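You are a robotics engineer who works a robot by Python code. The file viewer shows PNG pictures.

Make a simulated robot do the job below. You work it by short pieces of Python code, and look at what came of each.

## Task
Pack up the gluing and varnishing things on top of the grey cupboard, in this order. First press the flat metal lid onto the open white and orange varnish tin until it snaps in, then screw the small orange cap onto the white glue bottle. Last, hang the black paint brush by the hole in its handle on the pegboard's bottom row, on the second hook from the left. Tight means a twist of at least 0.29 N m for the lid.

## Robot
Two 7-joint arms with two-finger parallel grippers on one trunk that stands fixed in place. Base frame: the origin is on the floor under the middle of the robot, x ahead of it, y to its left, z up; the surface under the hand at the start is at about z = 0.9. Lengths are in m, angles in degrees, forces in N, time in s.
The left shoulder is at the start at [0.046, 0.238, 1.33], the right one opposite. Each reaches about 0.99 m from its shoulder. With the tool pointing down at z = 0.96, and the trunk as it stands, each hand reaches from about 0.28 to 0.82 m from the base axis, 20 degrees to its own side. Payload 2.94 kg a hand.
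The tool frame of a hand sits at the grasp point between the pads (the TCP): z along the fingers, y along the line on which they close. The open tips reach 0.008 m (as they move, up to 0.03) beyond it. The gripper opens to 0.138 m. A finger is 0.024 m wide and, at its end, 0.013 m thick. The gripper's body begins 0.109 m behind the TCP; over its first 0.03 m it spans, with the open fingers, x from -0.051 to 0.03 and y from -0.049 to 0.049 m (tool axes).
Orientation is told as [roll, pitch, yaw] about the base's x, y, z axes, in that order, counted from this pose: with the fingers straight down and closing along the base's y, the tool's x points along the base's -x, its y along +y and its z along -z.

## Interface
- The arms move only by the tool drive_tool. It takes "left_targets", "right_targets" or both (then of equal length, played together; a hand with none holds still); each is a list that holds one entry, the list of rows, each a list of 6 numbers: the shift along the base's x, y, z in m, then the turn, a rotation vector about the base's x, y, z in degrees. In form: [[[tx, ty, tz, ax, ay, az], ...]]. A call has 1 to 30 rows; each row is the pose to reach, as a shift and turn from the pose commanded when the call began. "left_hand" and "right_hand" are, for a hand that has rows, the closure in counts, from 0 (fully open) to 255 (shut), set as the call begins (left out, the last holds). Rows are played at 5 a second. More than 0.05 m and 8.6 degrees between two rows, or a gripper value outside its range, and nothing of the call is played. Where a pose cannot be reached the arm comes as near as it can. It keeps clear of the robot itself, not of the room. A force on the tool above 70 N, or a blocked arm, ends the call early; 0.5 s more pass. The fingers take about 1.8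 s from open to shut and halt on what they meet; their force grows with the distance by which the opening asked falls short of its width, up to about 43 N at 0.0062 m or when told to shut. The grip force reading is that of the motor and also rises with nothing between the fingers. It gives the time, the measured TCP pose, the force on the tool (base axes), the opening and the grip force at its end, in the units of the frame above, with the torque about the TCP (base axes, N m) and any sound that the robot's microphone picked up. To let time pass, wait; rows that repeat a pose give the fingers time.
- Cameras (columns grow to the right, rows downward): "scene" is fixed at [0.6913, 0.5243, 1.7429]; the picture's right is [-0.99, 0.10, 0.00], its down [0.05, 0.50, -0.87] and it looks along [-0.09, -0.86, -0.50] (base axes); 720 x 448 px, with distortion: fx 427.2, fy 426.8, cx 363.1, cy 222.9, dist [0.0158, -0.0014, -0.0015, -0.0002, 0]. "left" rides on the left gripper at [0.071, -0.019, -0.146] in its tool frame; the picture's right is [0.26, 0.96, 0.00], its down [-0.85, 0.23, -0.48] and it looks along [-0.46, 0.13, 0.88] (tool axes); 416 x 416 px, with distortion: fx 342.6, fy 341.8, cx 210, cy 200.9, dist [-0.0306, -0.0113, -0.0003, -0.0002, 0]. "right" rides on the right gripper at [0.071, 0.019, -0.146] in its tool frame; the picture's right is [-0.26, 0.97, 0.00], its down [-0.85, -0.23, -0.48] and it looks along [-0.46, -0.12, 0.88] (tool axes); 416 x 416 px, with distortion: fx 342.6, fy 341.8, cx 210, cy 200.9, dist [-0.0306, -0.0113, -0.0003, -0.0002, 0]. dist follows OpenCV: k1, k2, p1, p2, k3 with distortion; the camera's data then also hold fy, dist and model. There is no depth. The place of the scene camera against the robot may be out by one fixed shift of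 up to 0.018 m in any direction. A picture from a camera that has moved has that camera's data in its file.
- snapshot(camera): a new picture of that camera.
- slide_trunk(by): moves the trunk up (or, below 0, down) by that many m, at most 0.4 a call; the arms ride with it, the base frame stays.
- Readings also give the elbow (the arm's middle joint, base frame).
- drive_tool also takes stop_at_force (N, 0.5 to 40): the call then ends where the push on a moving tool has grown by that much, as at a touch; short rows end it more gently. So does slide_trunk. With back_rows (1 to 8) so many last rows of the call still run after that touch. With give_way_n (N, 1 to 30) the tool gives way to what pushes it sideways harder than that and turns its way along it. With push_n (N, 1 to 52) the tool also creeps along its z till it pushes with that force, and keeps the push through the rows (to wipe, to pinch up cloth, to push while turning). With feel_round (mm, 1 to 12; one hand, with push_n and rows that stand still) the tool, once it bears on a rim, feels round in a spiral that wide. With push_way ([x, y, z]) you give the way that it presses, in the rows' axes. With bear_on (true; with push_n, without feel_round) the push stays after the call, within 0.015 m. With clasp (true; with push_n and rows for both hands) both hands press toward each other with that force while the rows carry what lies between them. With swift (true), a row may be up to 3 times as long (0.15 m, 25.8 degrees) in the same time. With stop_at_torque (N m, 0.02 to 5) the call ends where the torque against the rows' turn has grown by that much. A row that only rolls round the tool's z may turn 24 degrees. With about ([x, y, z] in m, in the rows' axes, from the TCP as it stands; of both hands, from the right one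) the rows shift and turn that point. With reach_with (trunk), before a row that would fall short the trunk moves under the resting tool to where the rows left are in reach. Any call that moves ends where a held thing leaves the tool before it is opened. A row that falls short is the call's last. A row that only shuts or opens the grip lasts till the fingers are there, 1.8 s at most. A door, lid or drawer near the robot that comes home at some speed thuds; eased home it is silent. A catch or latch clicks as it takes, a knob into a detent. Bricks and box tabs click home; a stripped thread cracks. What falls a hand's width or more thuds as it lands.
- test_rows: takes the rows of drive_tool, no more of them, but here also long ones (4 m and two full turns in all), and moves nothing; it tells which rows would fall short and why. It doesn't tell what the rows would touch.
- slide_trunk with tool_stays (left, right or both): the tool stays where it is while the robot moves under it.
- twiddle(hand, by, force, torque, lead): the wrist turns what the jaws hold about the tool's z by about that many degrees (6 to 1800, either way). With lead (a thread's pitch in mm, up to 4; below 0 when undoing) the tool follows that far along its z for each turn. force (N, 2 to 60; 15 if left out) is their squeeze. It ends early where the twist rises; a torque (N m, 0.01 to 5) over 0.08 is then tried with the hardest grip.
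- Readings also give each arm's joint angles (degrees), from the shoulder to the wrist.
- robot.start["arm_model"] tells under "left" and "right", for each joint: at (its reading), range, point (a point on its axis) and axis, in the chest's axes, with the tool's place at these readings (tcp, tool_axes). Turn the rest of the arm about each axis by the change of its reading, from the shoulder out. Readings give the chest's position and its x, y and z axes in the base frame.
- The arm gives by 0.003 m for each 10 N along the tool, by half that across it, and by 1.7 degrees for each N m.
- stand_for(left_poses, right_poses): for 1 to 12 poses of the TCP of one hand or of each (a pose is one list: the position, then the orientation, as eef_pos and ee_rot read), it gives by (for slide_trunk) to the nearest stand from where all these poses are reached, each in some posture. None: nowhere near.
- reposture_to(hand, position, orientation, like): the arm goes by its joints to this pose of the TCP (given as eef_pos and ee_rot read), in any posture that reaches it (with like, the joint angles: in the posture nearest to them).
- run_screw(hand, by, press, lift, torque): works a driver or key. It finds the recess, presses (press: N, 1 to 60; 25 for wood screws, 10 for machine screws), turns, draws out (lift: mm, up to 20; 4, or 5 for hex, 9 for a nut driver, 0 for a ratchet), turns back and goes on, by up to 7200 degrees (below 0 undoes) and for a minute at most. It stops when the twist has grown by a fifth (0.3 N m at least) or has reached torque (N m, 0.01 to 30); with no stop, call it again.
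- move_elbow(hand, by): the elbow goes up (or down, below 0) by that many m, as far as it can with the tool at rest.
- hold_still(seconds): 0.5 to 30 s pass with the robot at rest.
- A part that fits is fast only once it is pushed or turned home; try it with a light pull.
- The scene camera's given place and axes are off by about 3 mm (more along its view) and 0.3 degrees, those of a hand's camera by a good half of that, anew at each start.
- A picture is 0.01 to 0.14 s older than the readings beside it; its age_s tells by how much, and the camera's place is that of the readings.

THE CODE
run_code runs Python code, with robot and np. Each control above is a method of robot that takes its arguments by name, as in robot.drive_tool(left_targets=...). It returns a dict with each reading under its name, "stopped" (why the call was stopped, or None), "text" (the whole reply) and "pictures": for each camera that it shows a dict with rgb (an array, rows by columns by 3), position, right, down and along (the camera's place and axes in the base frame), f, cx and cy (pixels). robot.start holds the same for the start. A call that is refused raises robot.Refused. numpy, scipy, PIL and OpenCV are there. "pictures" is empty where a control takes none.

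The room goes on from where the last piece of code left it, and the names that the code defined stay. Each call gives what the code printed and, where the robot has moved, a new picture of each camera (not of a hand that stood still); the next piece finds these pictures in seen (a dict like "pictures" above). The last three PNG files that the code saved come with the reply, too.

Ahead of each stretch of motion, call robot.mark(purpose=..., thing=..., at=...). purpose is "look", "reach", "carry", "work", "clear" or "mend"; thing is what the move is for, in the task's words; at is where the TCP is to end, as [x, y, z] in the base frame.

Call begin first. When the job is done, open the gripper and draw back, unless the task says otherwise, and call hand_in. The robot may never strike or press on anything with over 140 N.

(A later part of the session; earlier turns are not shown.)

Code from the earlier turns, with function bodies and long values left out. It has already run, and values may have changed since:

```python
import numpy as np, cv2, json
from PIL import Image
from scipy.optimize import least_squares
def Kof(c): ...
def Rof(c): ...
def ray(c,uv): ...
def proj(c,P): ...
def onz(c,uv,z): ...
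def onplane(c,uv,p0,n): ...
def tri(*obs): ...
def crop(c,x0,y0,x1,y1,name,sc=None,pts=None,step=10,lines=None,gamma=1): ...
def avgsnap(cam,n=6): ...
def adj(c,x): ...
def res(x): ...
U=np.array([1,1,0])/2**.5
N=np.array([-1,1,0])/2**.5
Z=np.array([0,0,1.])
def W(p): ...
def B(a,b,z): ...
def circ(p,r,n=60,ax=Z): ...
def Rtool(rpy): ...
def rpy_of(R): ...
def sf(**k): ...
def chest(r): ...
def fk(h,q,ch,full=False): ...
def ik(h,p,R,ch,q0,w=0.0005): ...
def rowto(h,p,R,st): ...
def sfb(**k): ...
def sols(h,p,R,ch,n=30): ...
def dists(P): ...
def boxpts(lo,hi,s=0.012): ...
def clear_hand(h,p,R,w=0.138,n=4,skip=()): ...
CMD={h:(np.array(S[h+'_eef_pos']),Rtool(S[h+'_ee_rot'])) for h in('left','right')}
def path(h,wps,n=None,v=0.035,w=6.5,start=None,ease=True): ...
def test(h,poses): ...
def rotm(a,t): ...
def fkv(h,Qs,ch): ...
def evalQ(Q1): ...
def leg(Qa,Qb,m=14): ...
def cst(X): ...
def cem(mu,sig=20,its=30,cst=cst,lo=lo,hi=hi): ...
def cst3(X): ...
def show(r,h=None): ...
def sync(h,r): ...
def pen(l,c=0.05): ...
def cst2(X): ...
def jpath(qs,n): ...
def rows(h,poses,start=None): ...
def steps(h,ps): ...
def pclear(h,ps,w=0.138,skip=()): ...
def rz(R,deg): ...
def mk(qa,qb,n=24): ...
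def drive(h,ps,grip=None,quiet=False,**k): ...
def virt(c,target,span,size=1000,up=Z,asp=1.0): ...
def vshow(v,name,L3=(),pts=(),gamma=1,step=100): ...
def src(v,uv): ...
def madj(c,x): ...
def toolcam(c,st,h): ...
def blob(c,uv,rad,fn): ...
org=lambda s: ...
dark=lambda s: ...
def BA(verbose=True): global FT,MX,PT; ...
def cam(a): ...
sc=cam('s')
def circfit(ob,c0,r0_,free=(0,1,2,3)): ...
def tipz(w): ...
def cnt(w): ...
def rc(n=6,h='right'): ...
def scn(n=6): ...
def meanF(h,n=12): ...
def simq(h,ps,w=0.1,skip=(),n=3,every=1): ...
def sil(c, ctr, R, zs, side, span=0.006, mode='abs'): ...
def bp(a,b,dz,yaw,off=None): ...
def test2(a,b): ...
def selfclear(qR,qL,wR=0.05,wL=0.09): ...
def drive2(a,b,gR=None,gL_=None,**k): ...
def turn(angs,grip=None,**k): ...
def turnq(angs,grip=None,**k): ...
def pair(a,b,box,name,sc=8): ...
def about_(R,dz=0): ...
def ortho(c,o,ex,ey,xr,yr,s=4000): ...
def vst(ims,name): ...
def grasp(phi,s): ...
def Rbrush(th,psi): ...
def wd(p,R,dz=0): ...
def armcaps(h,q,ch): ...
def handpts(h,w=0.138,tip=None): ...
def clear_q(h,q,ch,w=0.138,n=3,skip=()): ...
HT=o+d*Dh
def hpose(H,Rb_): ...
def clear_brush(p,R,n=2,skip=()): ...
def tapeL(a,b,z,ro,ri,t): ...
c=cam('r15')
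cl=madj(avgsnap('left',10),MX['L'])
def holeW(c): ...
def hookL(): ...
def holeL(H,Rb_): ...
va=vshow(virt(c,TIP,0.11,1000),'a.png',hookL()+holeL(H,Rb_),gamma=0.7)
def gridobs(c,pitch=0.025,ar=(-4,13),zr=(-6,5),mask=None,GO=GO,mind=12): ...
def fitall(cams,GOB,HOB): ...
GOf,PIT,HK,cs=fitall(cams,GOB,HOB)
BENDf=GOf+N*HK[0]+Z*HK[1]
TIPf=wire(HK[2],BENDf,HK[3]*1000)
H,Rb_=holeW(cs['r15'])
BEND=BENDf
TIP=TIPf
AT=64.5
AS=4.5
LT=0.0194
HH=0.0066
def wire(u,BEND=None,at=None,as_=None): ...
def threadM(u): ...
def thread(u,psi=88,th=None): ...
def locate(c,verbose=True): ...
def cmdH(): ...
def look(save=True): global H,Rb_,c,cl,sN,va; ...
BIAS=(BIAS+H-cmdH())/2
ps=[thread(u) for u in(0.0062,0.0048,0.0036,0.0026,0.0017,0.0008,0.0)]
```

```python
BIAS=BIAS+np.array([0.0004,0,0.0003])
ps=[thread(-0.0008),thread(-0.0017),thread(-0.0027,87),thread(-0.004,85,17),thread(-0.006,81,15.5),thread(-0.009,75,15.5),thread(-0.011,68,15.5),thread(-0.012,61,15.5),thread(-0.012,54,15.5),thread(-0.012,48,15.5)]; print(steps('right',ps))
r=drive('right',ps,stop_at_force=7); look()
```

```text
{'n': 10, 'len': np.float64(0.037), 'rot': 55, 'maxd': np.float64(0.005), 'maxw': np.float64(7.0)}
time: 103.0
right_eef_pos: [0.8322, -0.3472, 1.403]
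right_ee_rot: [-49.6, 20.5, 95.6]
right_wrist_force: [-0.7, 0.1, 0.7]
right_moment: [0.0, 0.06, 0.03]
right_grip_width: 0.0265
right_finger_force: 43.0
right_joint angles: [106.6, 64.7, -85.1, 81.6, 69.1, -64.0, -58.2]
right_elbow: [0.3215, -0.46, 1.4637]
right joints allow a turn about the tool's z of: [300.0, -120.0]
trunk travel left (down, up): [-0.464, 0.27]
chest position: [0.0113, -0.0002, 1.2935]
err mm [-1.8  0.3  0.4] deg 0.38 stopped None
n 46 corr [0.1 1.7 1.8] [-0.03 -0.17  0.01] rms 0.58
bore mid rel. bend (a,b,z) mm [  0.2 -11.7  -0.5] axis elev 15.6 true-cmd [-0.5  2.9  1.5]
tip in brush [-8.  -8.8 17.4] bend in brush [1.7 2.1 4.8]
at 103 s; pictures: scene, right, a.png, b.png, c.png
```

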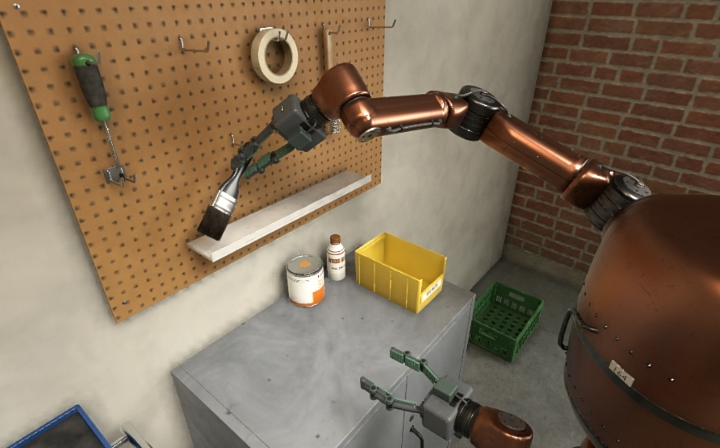

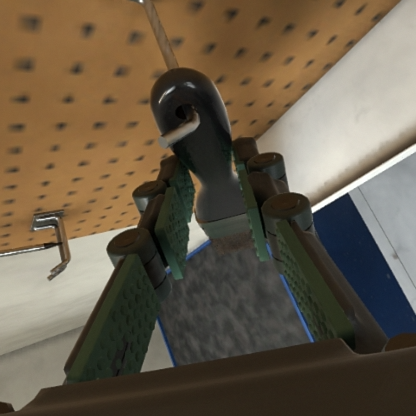

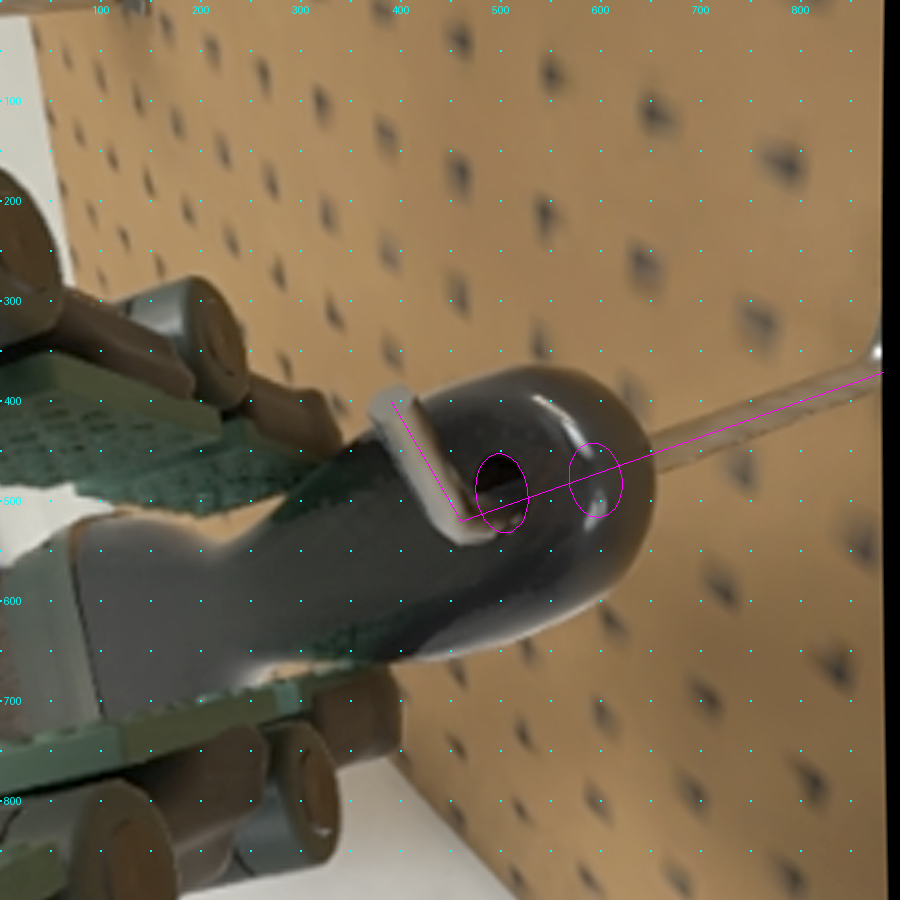

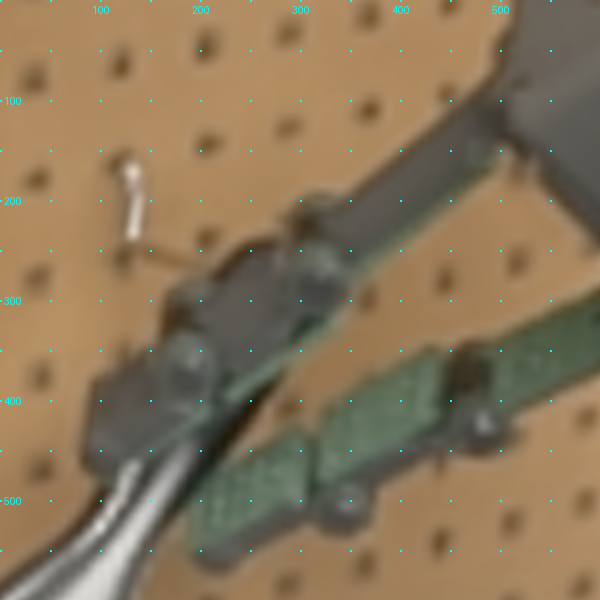

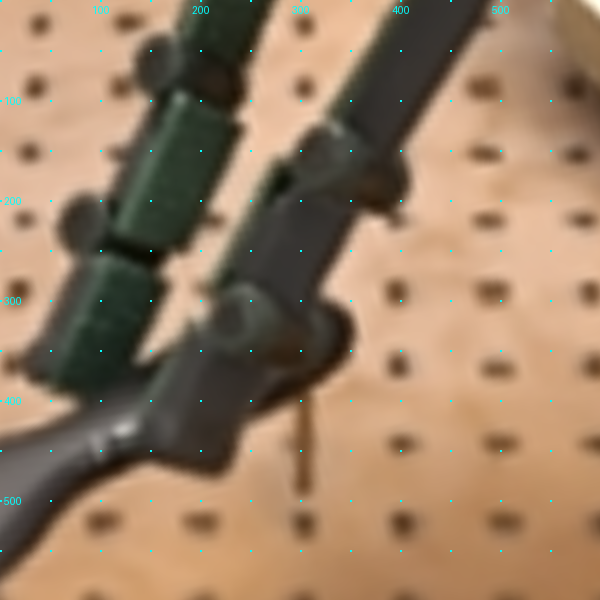

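```python
BIAS=(BIAS+H-cmdH())/2
ps=[thread(-0.0115,x,16.5) for x in(44,37,30,23,16,9,3)]+[thread(-0.012,0,15.3)]; print(steps('right',ps),test('right',ps))
r=drive('right',ps,stop_at_force=6); look()
vshow(virt(sN,B(0.314,-0.83,1.32),0.3,900),'b.png',gamma=0.8); vshow(virt(cl,B(0.314,-0.83,1.32),0.3,900),'c.png');
```

```text
{'n': 8, 'len': np.float64(0.033), 'rot': 48, 'maxd': np.float64(0.005), 'maxw': np.float64(7.0)} every row is in reach
time: 105.0
right_eef_pos: [0.811, -0.3649, 1.3908]
right_ee_rot: [0.0, 37.8, 134.4]
right_wrist_force: [-0.4, 0.1, -0.5]
right_moment: [0.01, 0.0, 0.0]
right_grip_width: 0.0262
right_finger_force: 42.7
right_joint angles: [113.8, 46.6, -93.6, 54.2, 80.7, -88.4, -106.8]
right_elbow: [0.3671, -0.3485, 1.4843]
right joints allow a turn about the tool's z of: [280.0, -60.0]
trunk travel left (down, up): [-0.464, 0.27]
chest position: [0.0117, 0.0002, 1.2928]
err mm [-0.3  0.7  1. ] deg 0.36 stopped None
n 56 corr [0.2 0.5 0.5] [ 0.12 -0.2  -0.02] rms 0.61
bore mid rel. bend (a,b,z) mm [  0.8 -11.8   0.1] axis elev 15.3 true-cmd [0.3 2.8 2.3]
tip in brush [-11.5   0.9  17.4] bend in brush [3.2 0.9 4.8]
at 105 s; pictures: scene, right, a.png, b.png, c.png
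```

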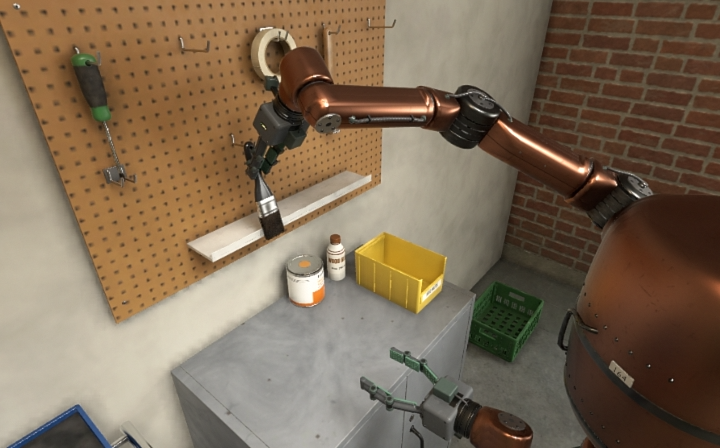

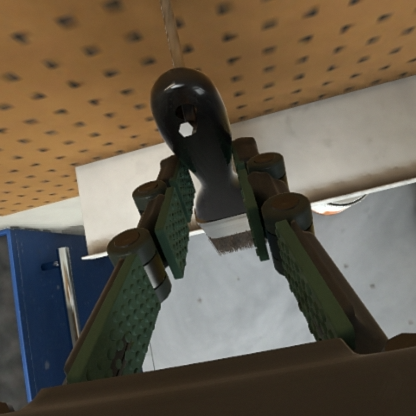

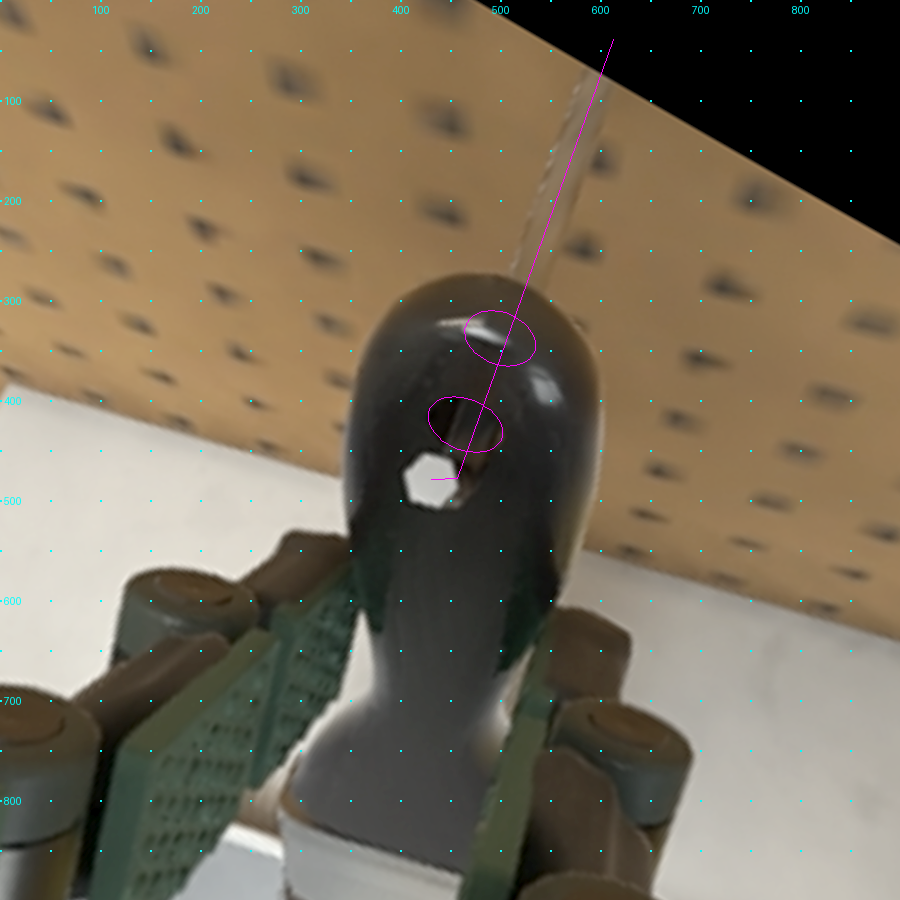

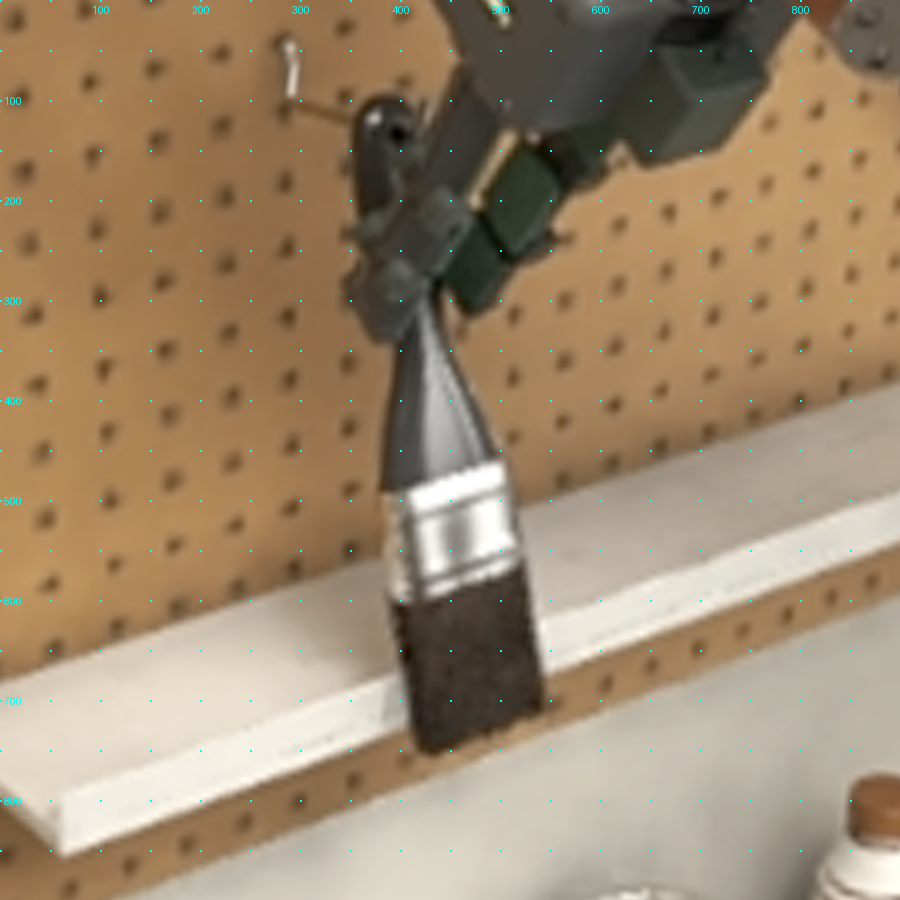

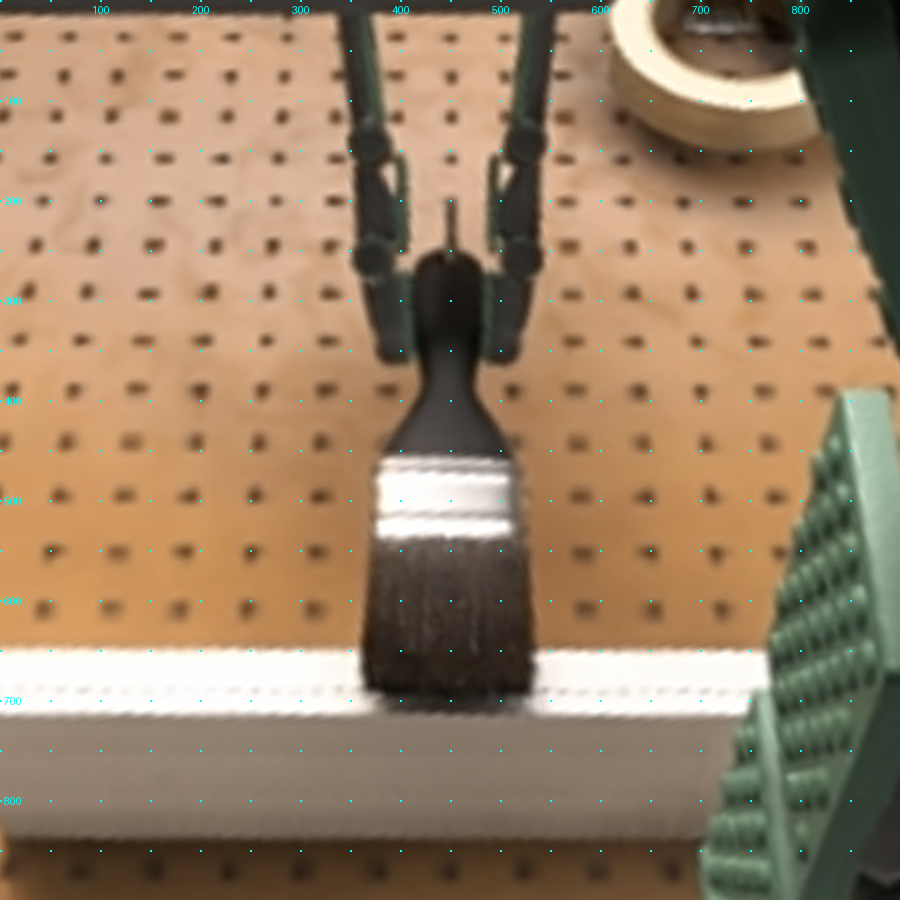

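```python
p,R=thread(-0.012,0,14.9); p=p-Z*0.002-U*0.0006
r=drive('right',[(p+Z*0.0008,R),(p,R)],quiet=True); print(r['right_wrist_force'],r['right_moment'])
pend=p+N*0.15-U*0.04
robot.mark(purpose='clear',thing='black paint brush',at=pend.tolist())
r=drive('right',[(p,R)],grip=cnt(0.06))
cl=madj(avgsnap('left',8),MX['L']); sN=scn(8)
vshow(virt(sN,B(0.314,-0.83,1.32),0.3,900),'b.png',gamma=0.8); vshow(virt(cl,B(0.314,-0.83,1.32),0.3,900),'c.png');
```

```text
err mm [-0.9 -0.2  2.3] deg 0.51 stopped None
[-0.4, -1.0, 2.3] [-0.02, -0.05, 0.0]
time: 106.6
right_eef_pos: [0.8104, -0.365, 1.3877]
right_ee_rot: [0.2, 38.4, 135.1]
right_wrist_force: [0.7, 0.8, 0.0]
right_mean force: [0.09, -0.05, 0.37]
right_moment: [0.0, 0.0, 0.01]
right_grip_width: 0.0601
right_finger_force: 0.1
right_joint angles: [113.6, 47.3, -93.7, 55.9, 80.2, -88.1, -106.4]
right_elbow: [0.3692, -0.3551, 1.4866]
right joints allow a turn about the tool's z of: [280.0, -60.0]
trunk travel left (down, up): [-0.464, 0.27]
chest position: [0.0115, 0.0001, 1.2929]
err mm [-0.7  1.2  0.2] deg 0.27 stopped None
at 107 s; pictures: scene, right, b.png, c.png
```

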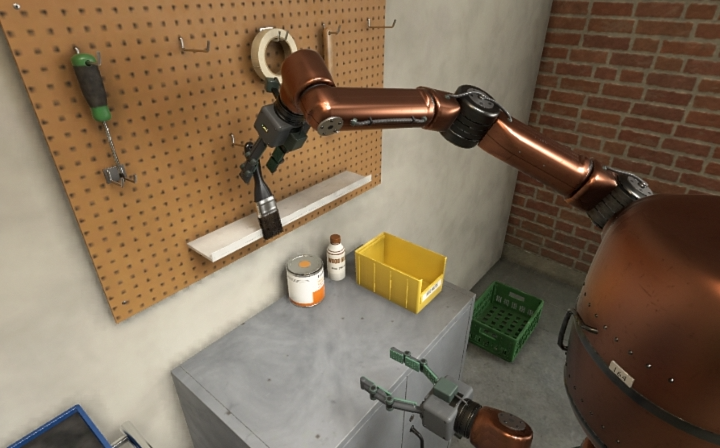

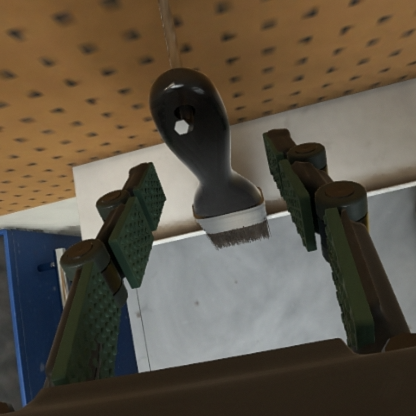

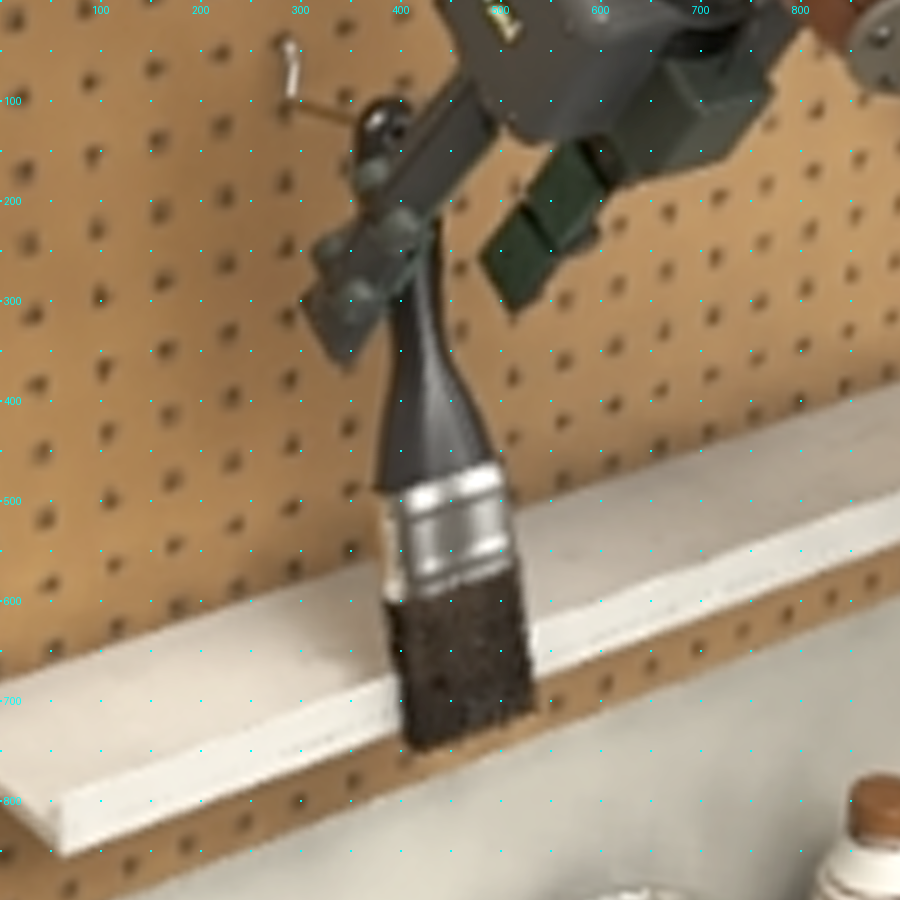

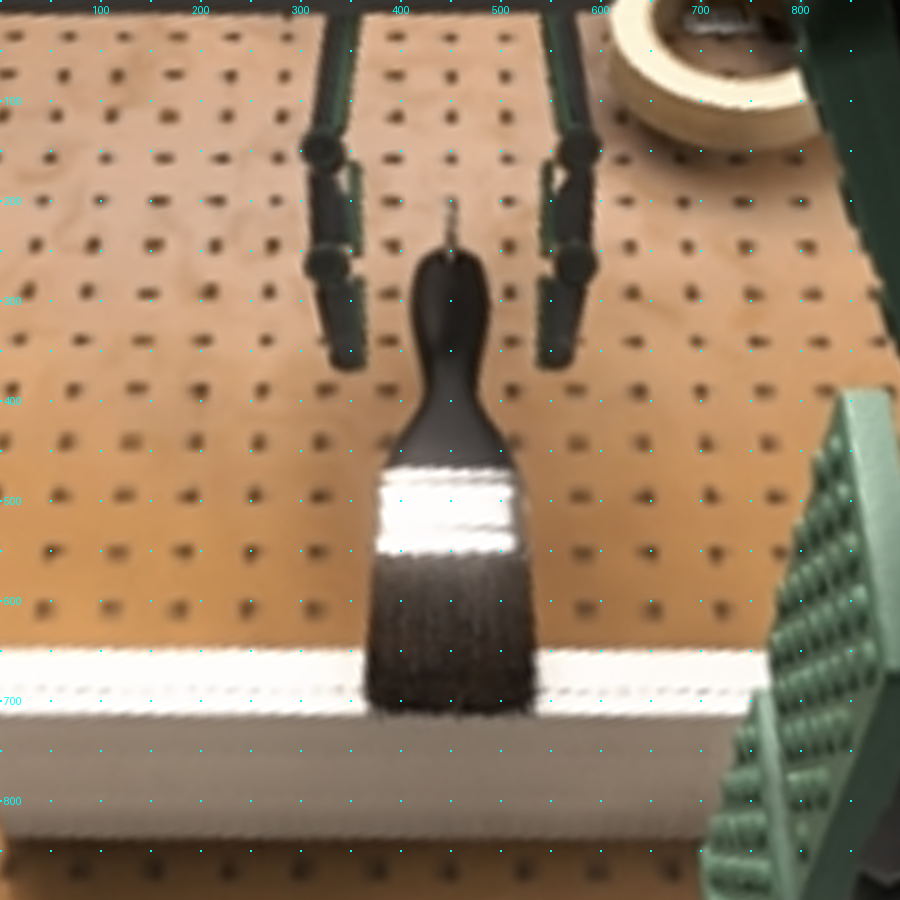

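```python
ps=path('right',[(p+N*0.045,R),(pend,R)],n=8); t=test('right',ps); print(t,pclear('right',ps,0.1)); assert t.startswith('every')
r=drive('right',ps,grip=0)
cl=madj(avgsnap('left',8),MX['L']); sN=scn(12); c=rc()
vshow(virt(sN,B(0.314,-0.83,1.32),0.3,800),'a.png',gamma=0.8)
Image.fromarray(np.hstack([virt(x,B(0.05,-0.83,0.98),0.5,700)['rgb'] for x in(sc,sN)])).save('b.png')
vshow(virt(cl,B(0.314,-0.83,1.32),0.3,800),'c.png');
```

```text
every row is in reach ((0.049, 'fing', 'h2'), 0)
time: 108.7
right_eef_pos: [0.6751, -0.2872, 1.3879]
right_ee_rot: [-0.1, 38.3, 134.9]
right_wrist_force: [0.1, 0.1, 0.3]
right_moment: [0.04, 0.01, 0.0]
right_grip_width: 0.1378
right_finger_force: 0.0
right_joint angles: [120.3, 61.0, -91.6, 96.2, 84.7, -98.5, -81.0]
right_elbow: [0.3124, -0.4225, 1.5223]
right joints allow a turn about the tool's z of: [250.0, -90.0]
trunk travel left (down, up): [-0.464, 0.27]
chest position: [0.0113, -0.0001, 1.2934]
err mm [-1.6  1.2  0.4] deg 0.28 stopped None
at 109 s; pictures: scene, right, a.png, b.png, c.png
```

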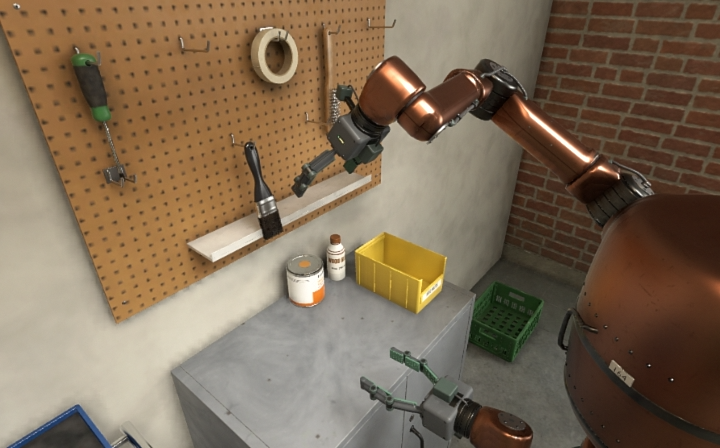

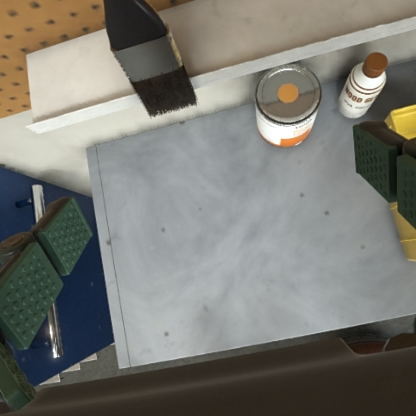

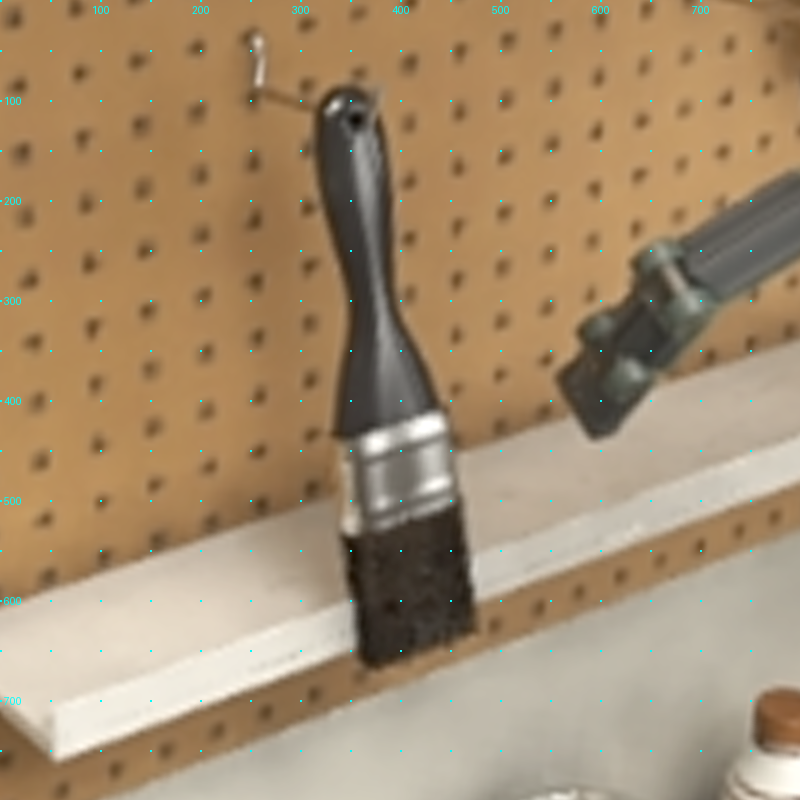

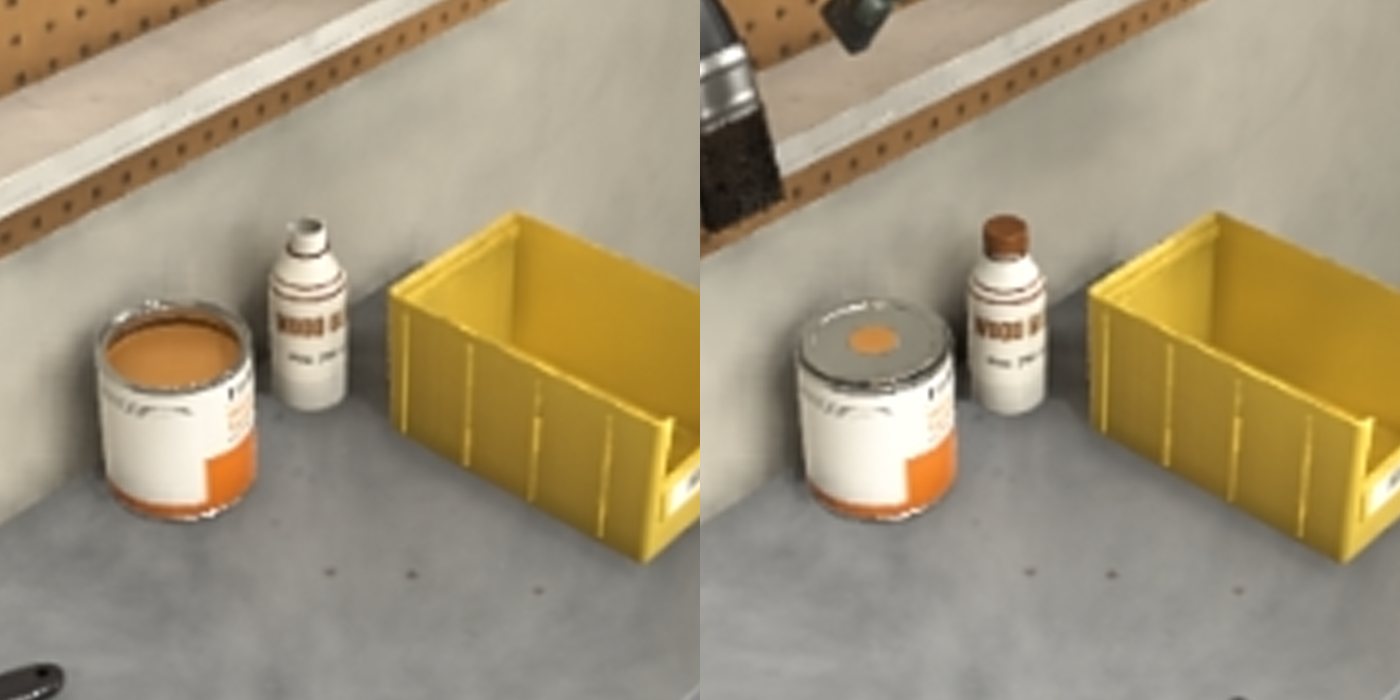

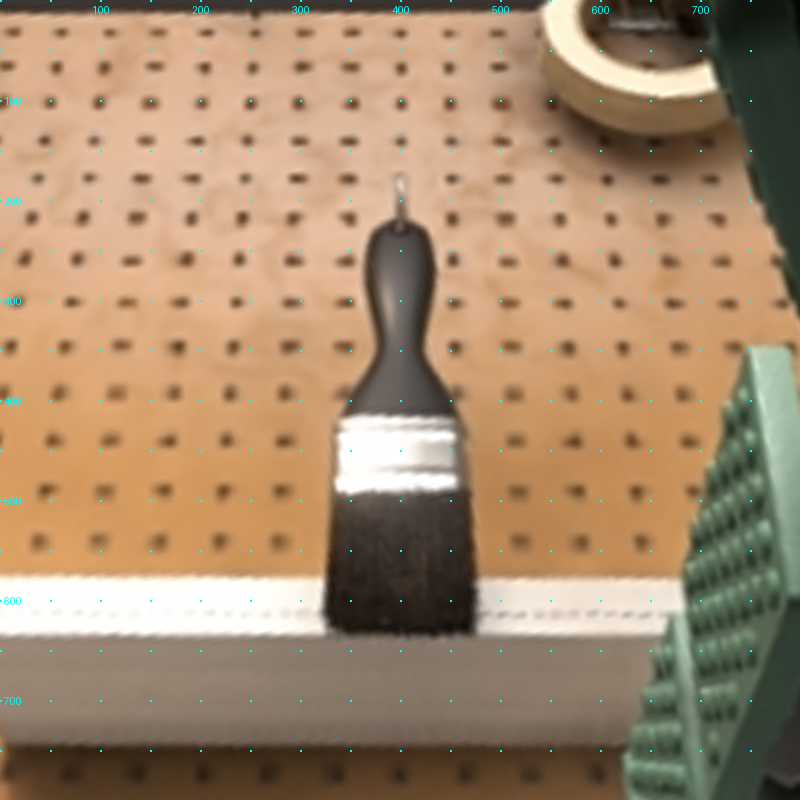

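Request:
hand_in()

```text
Handed in.
```

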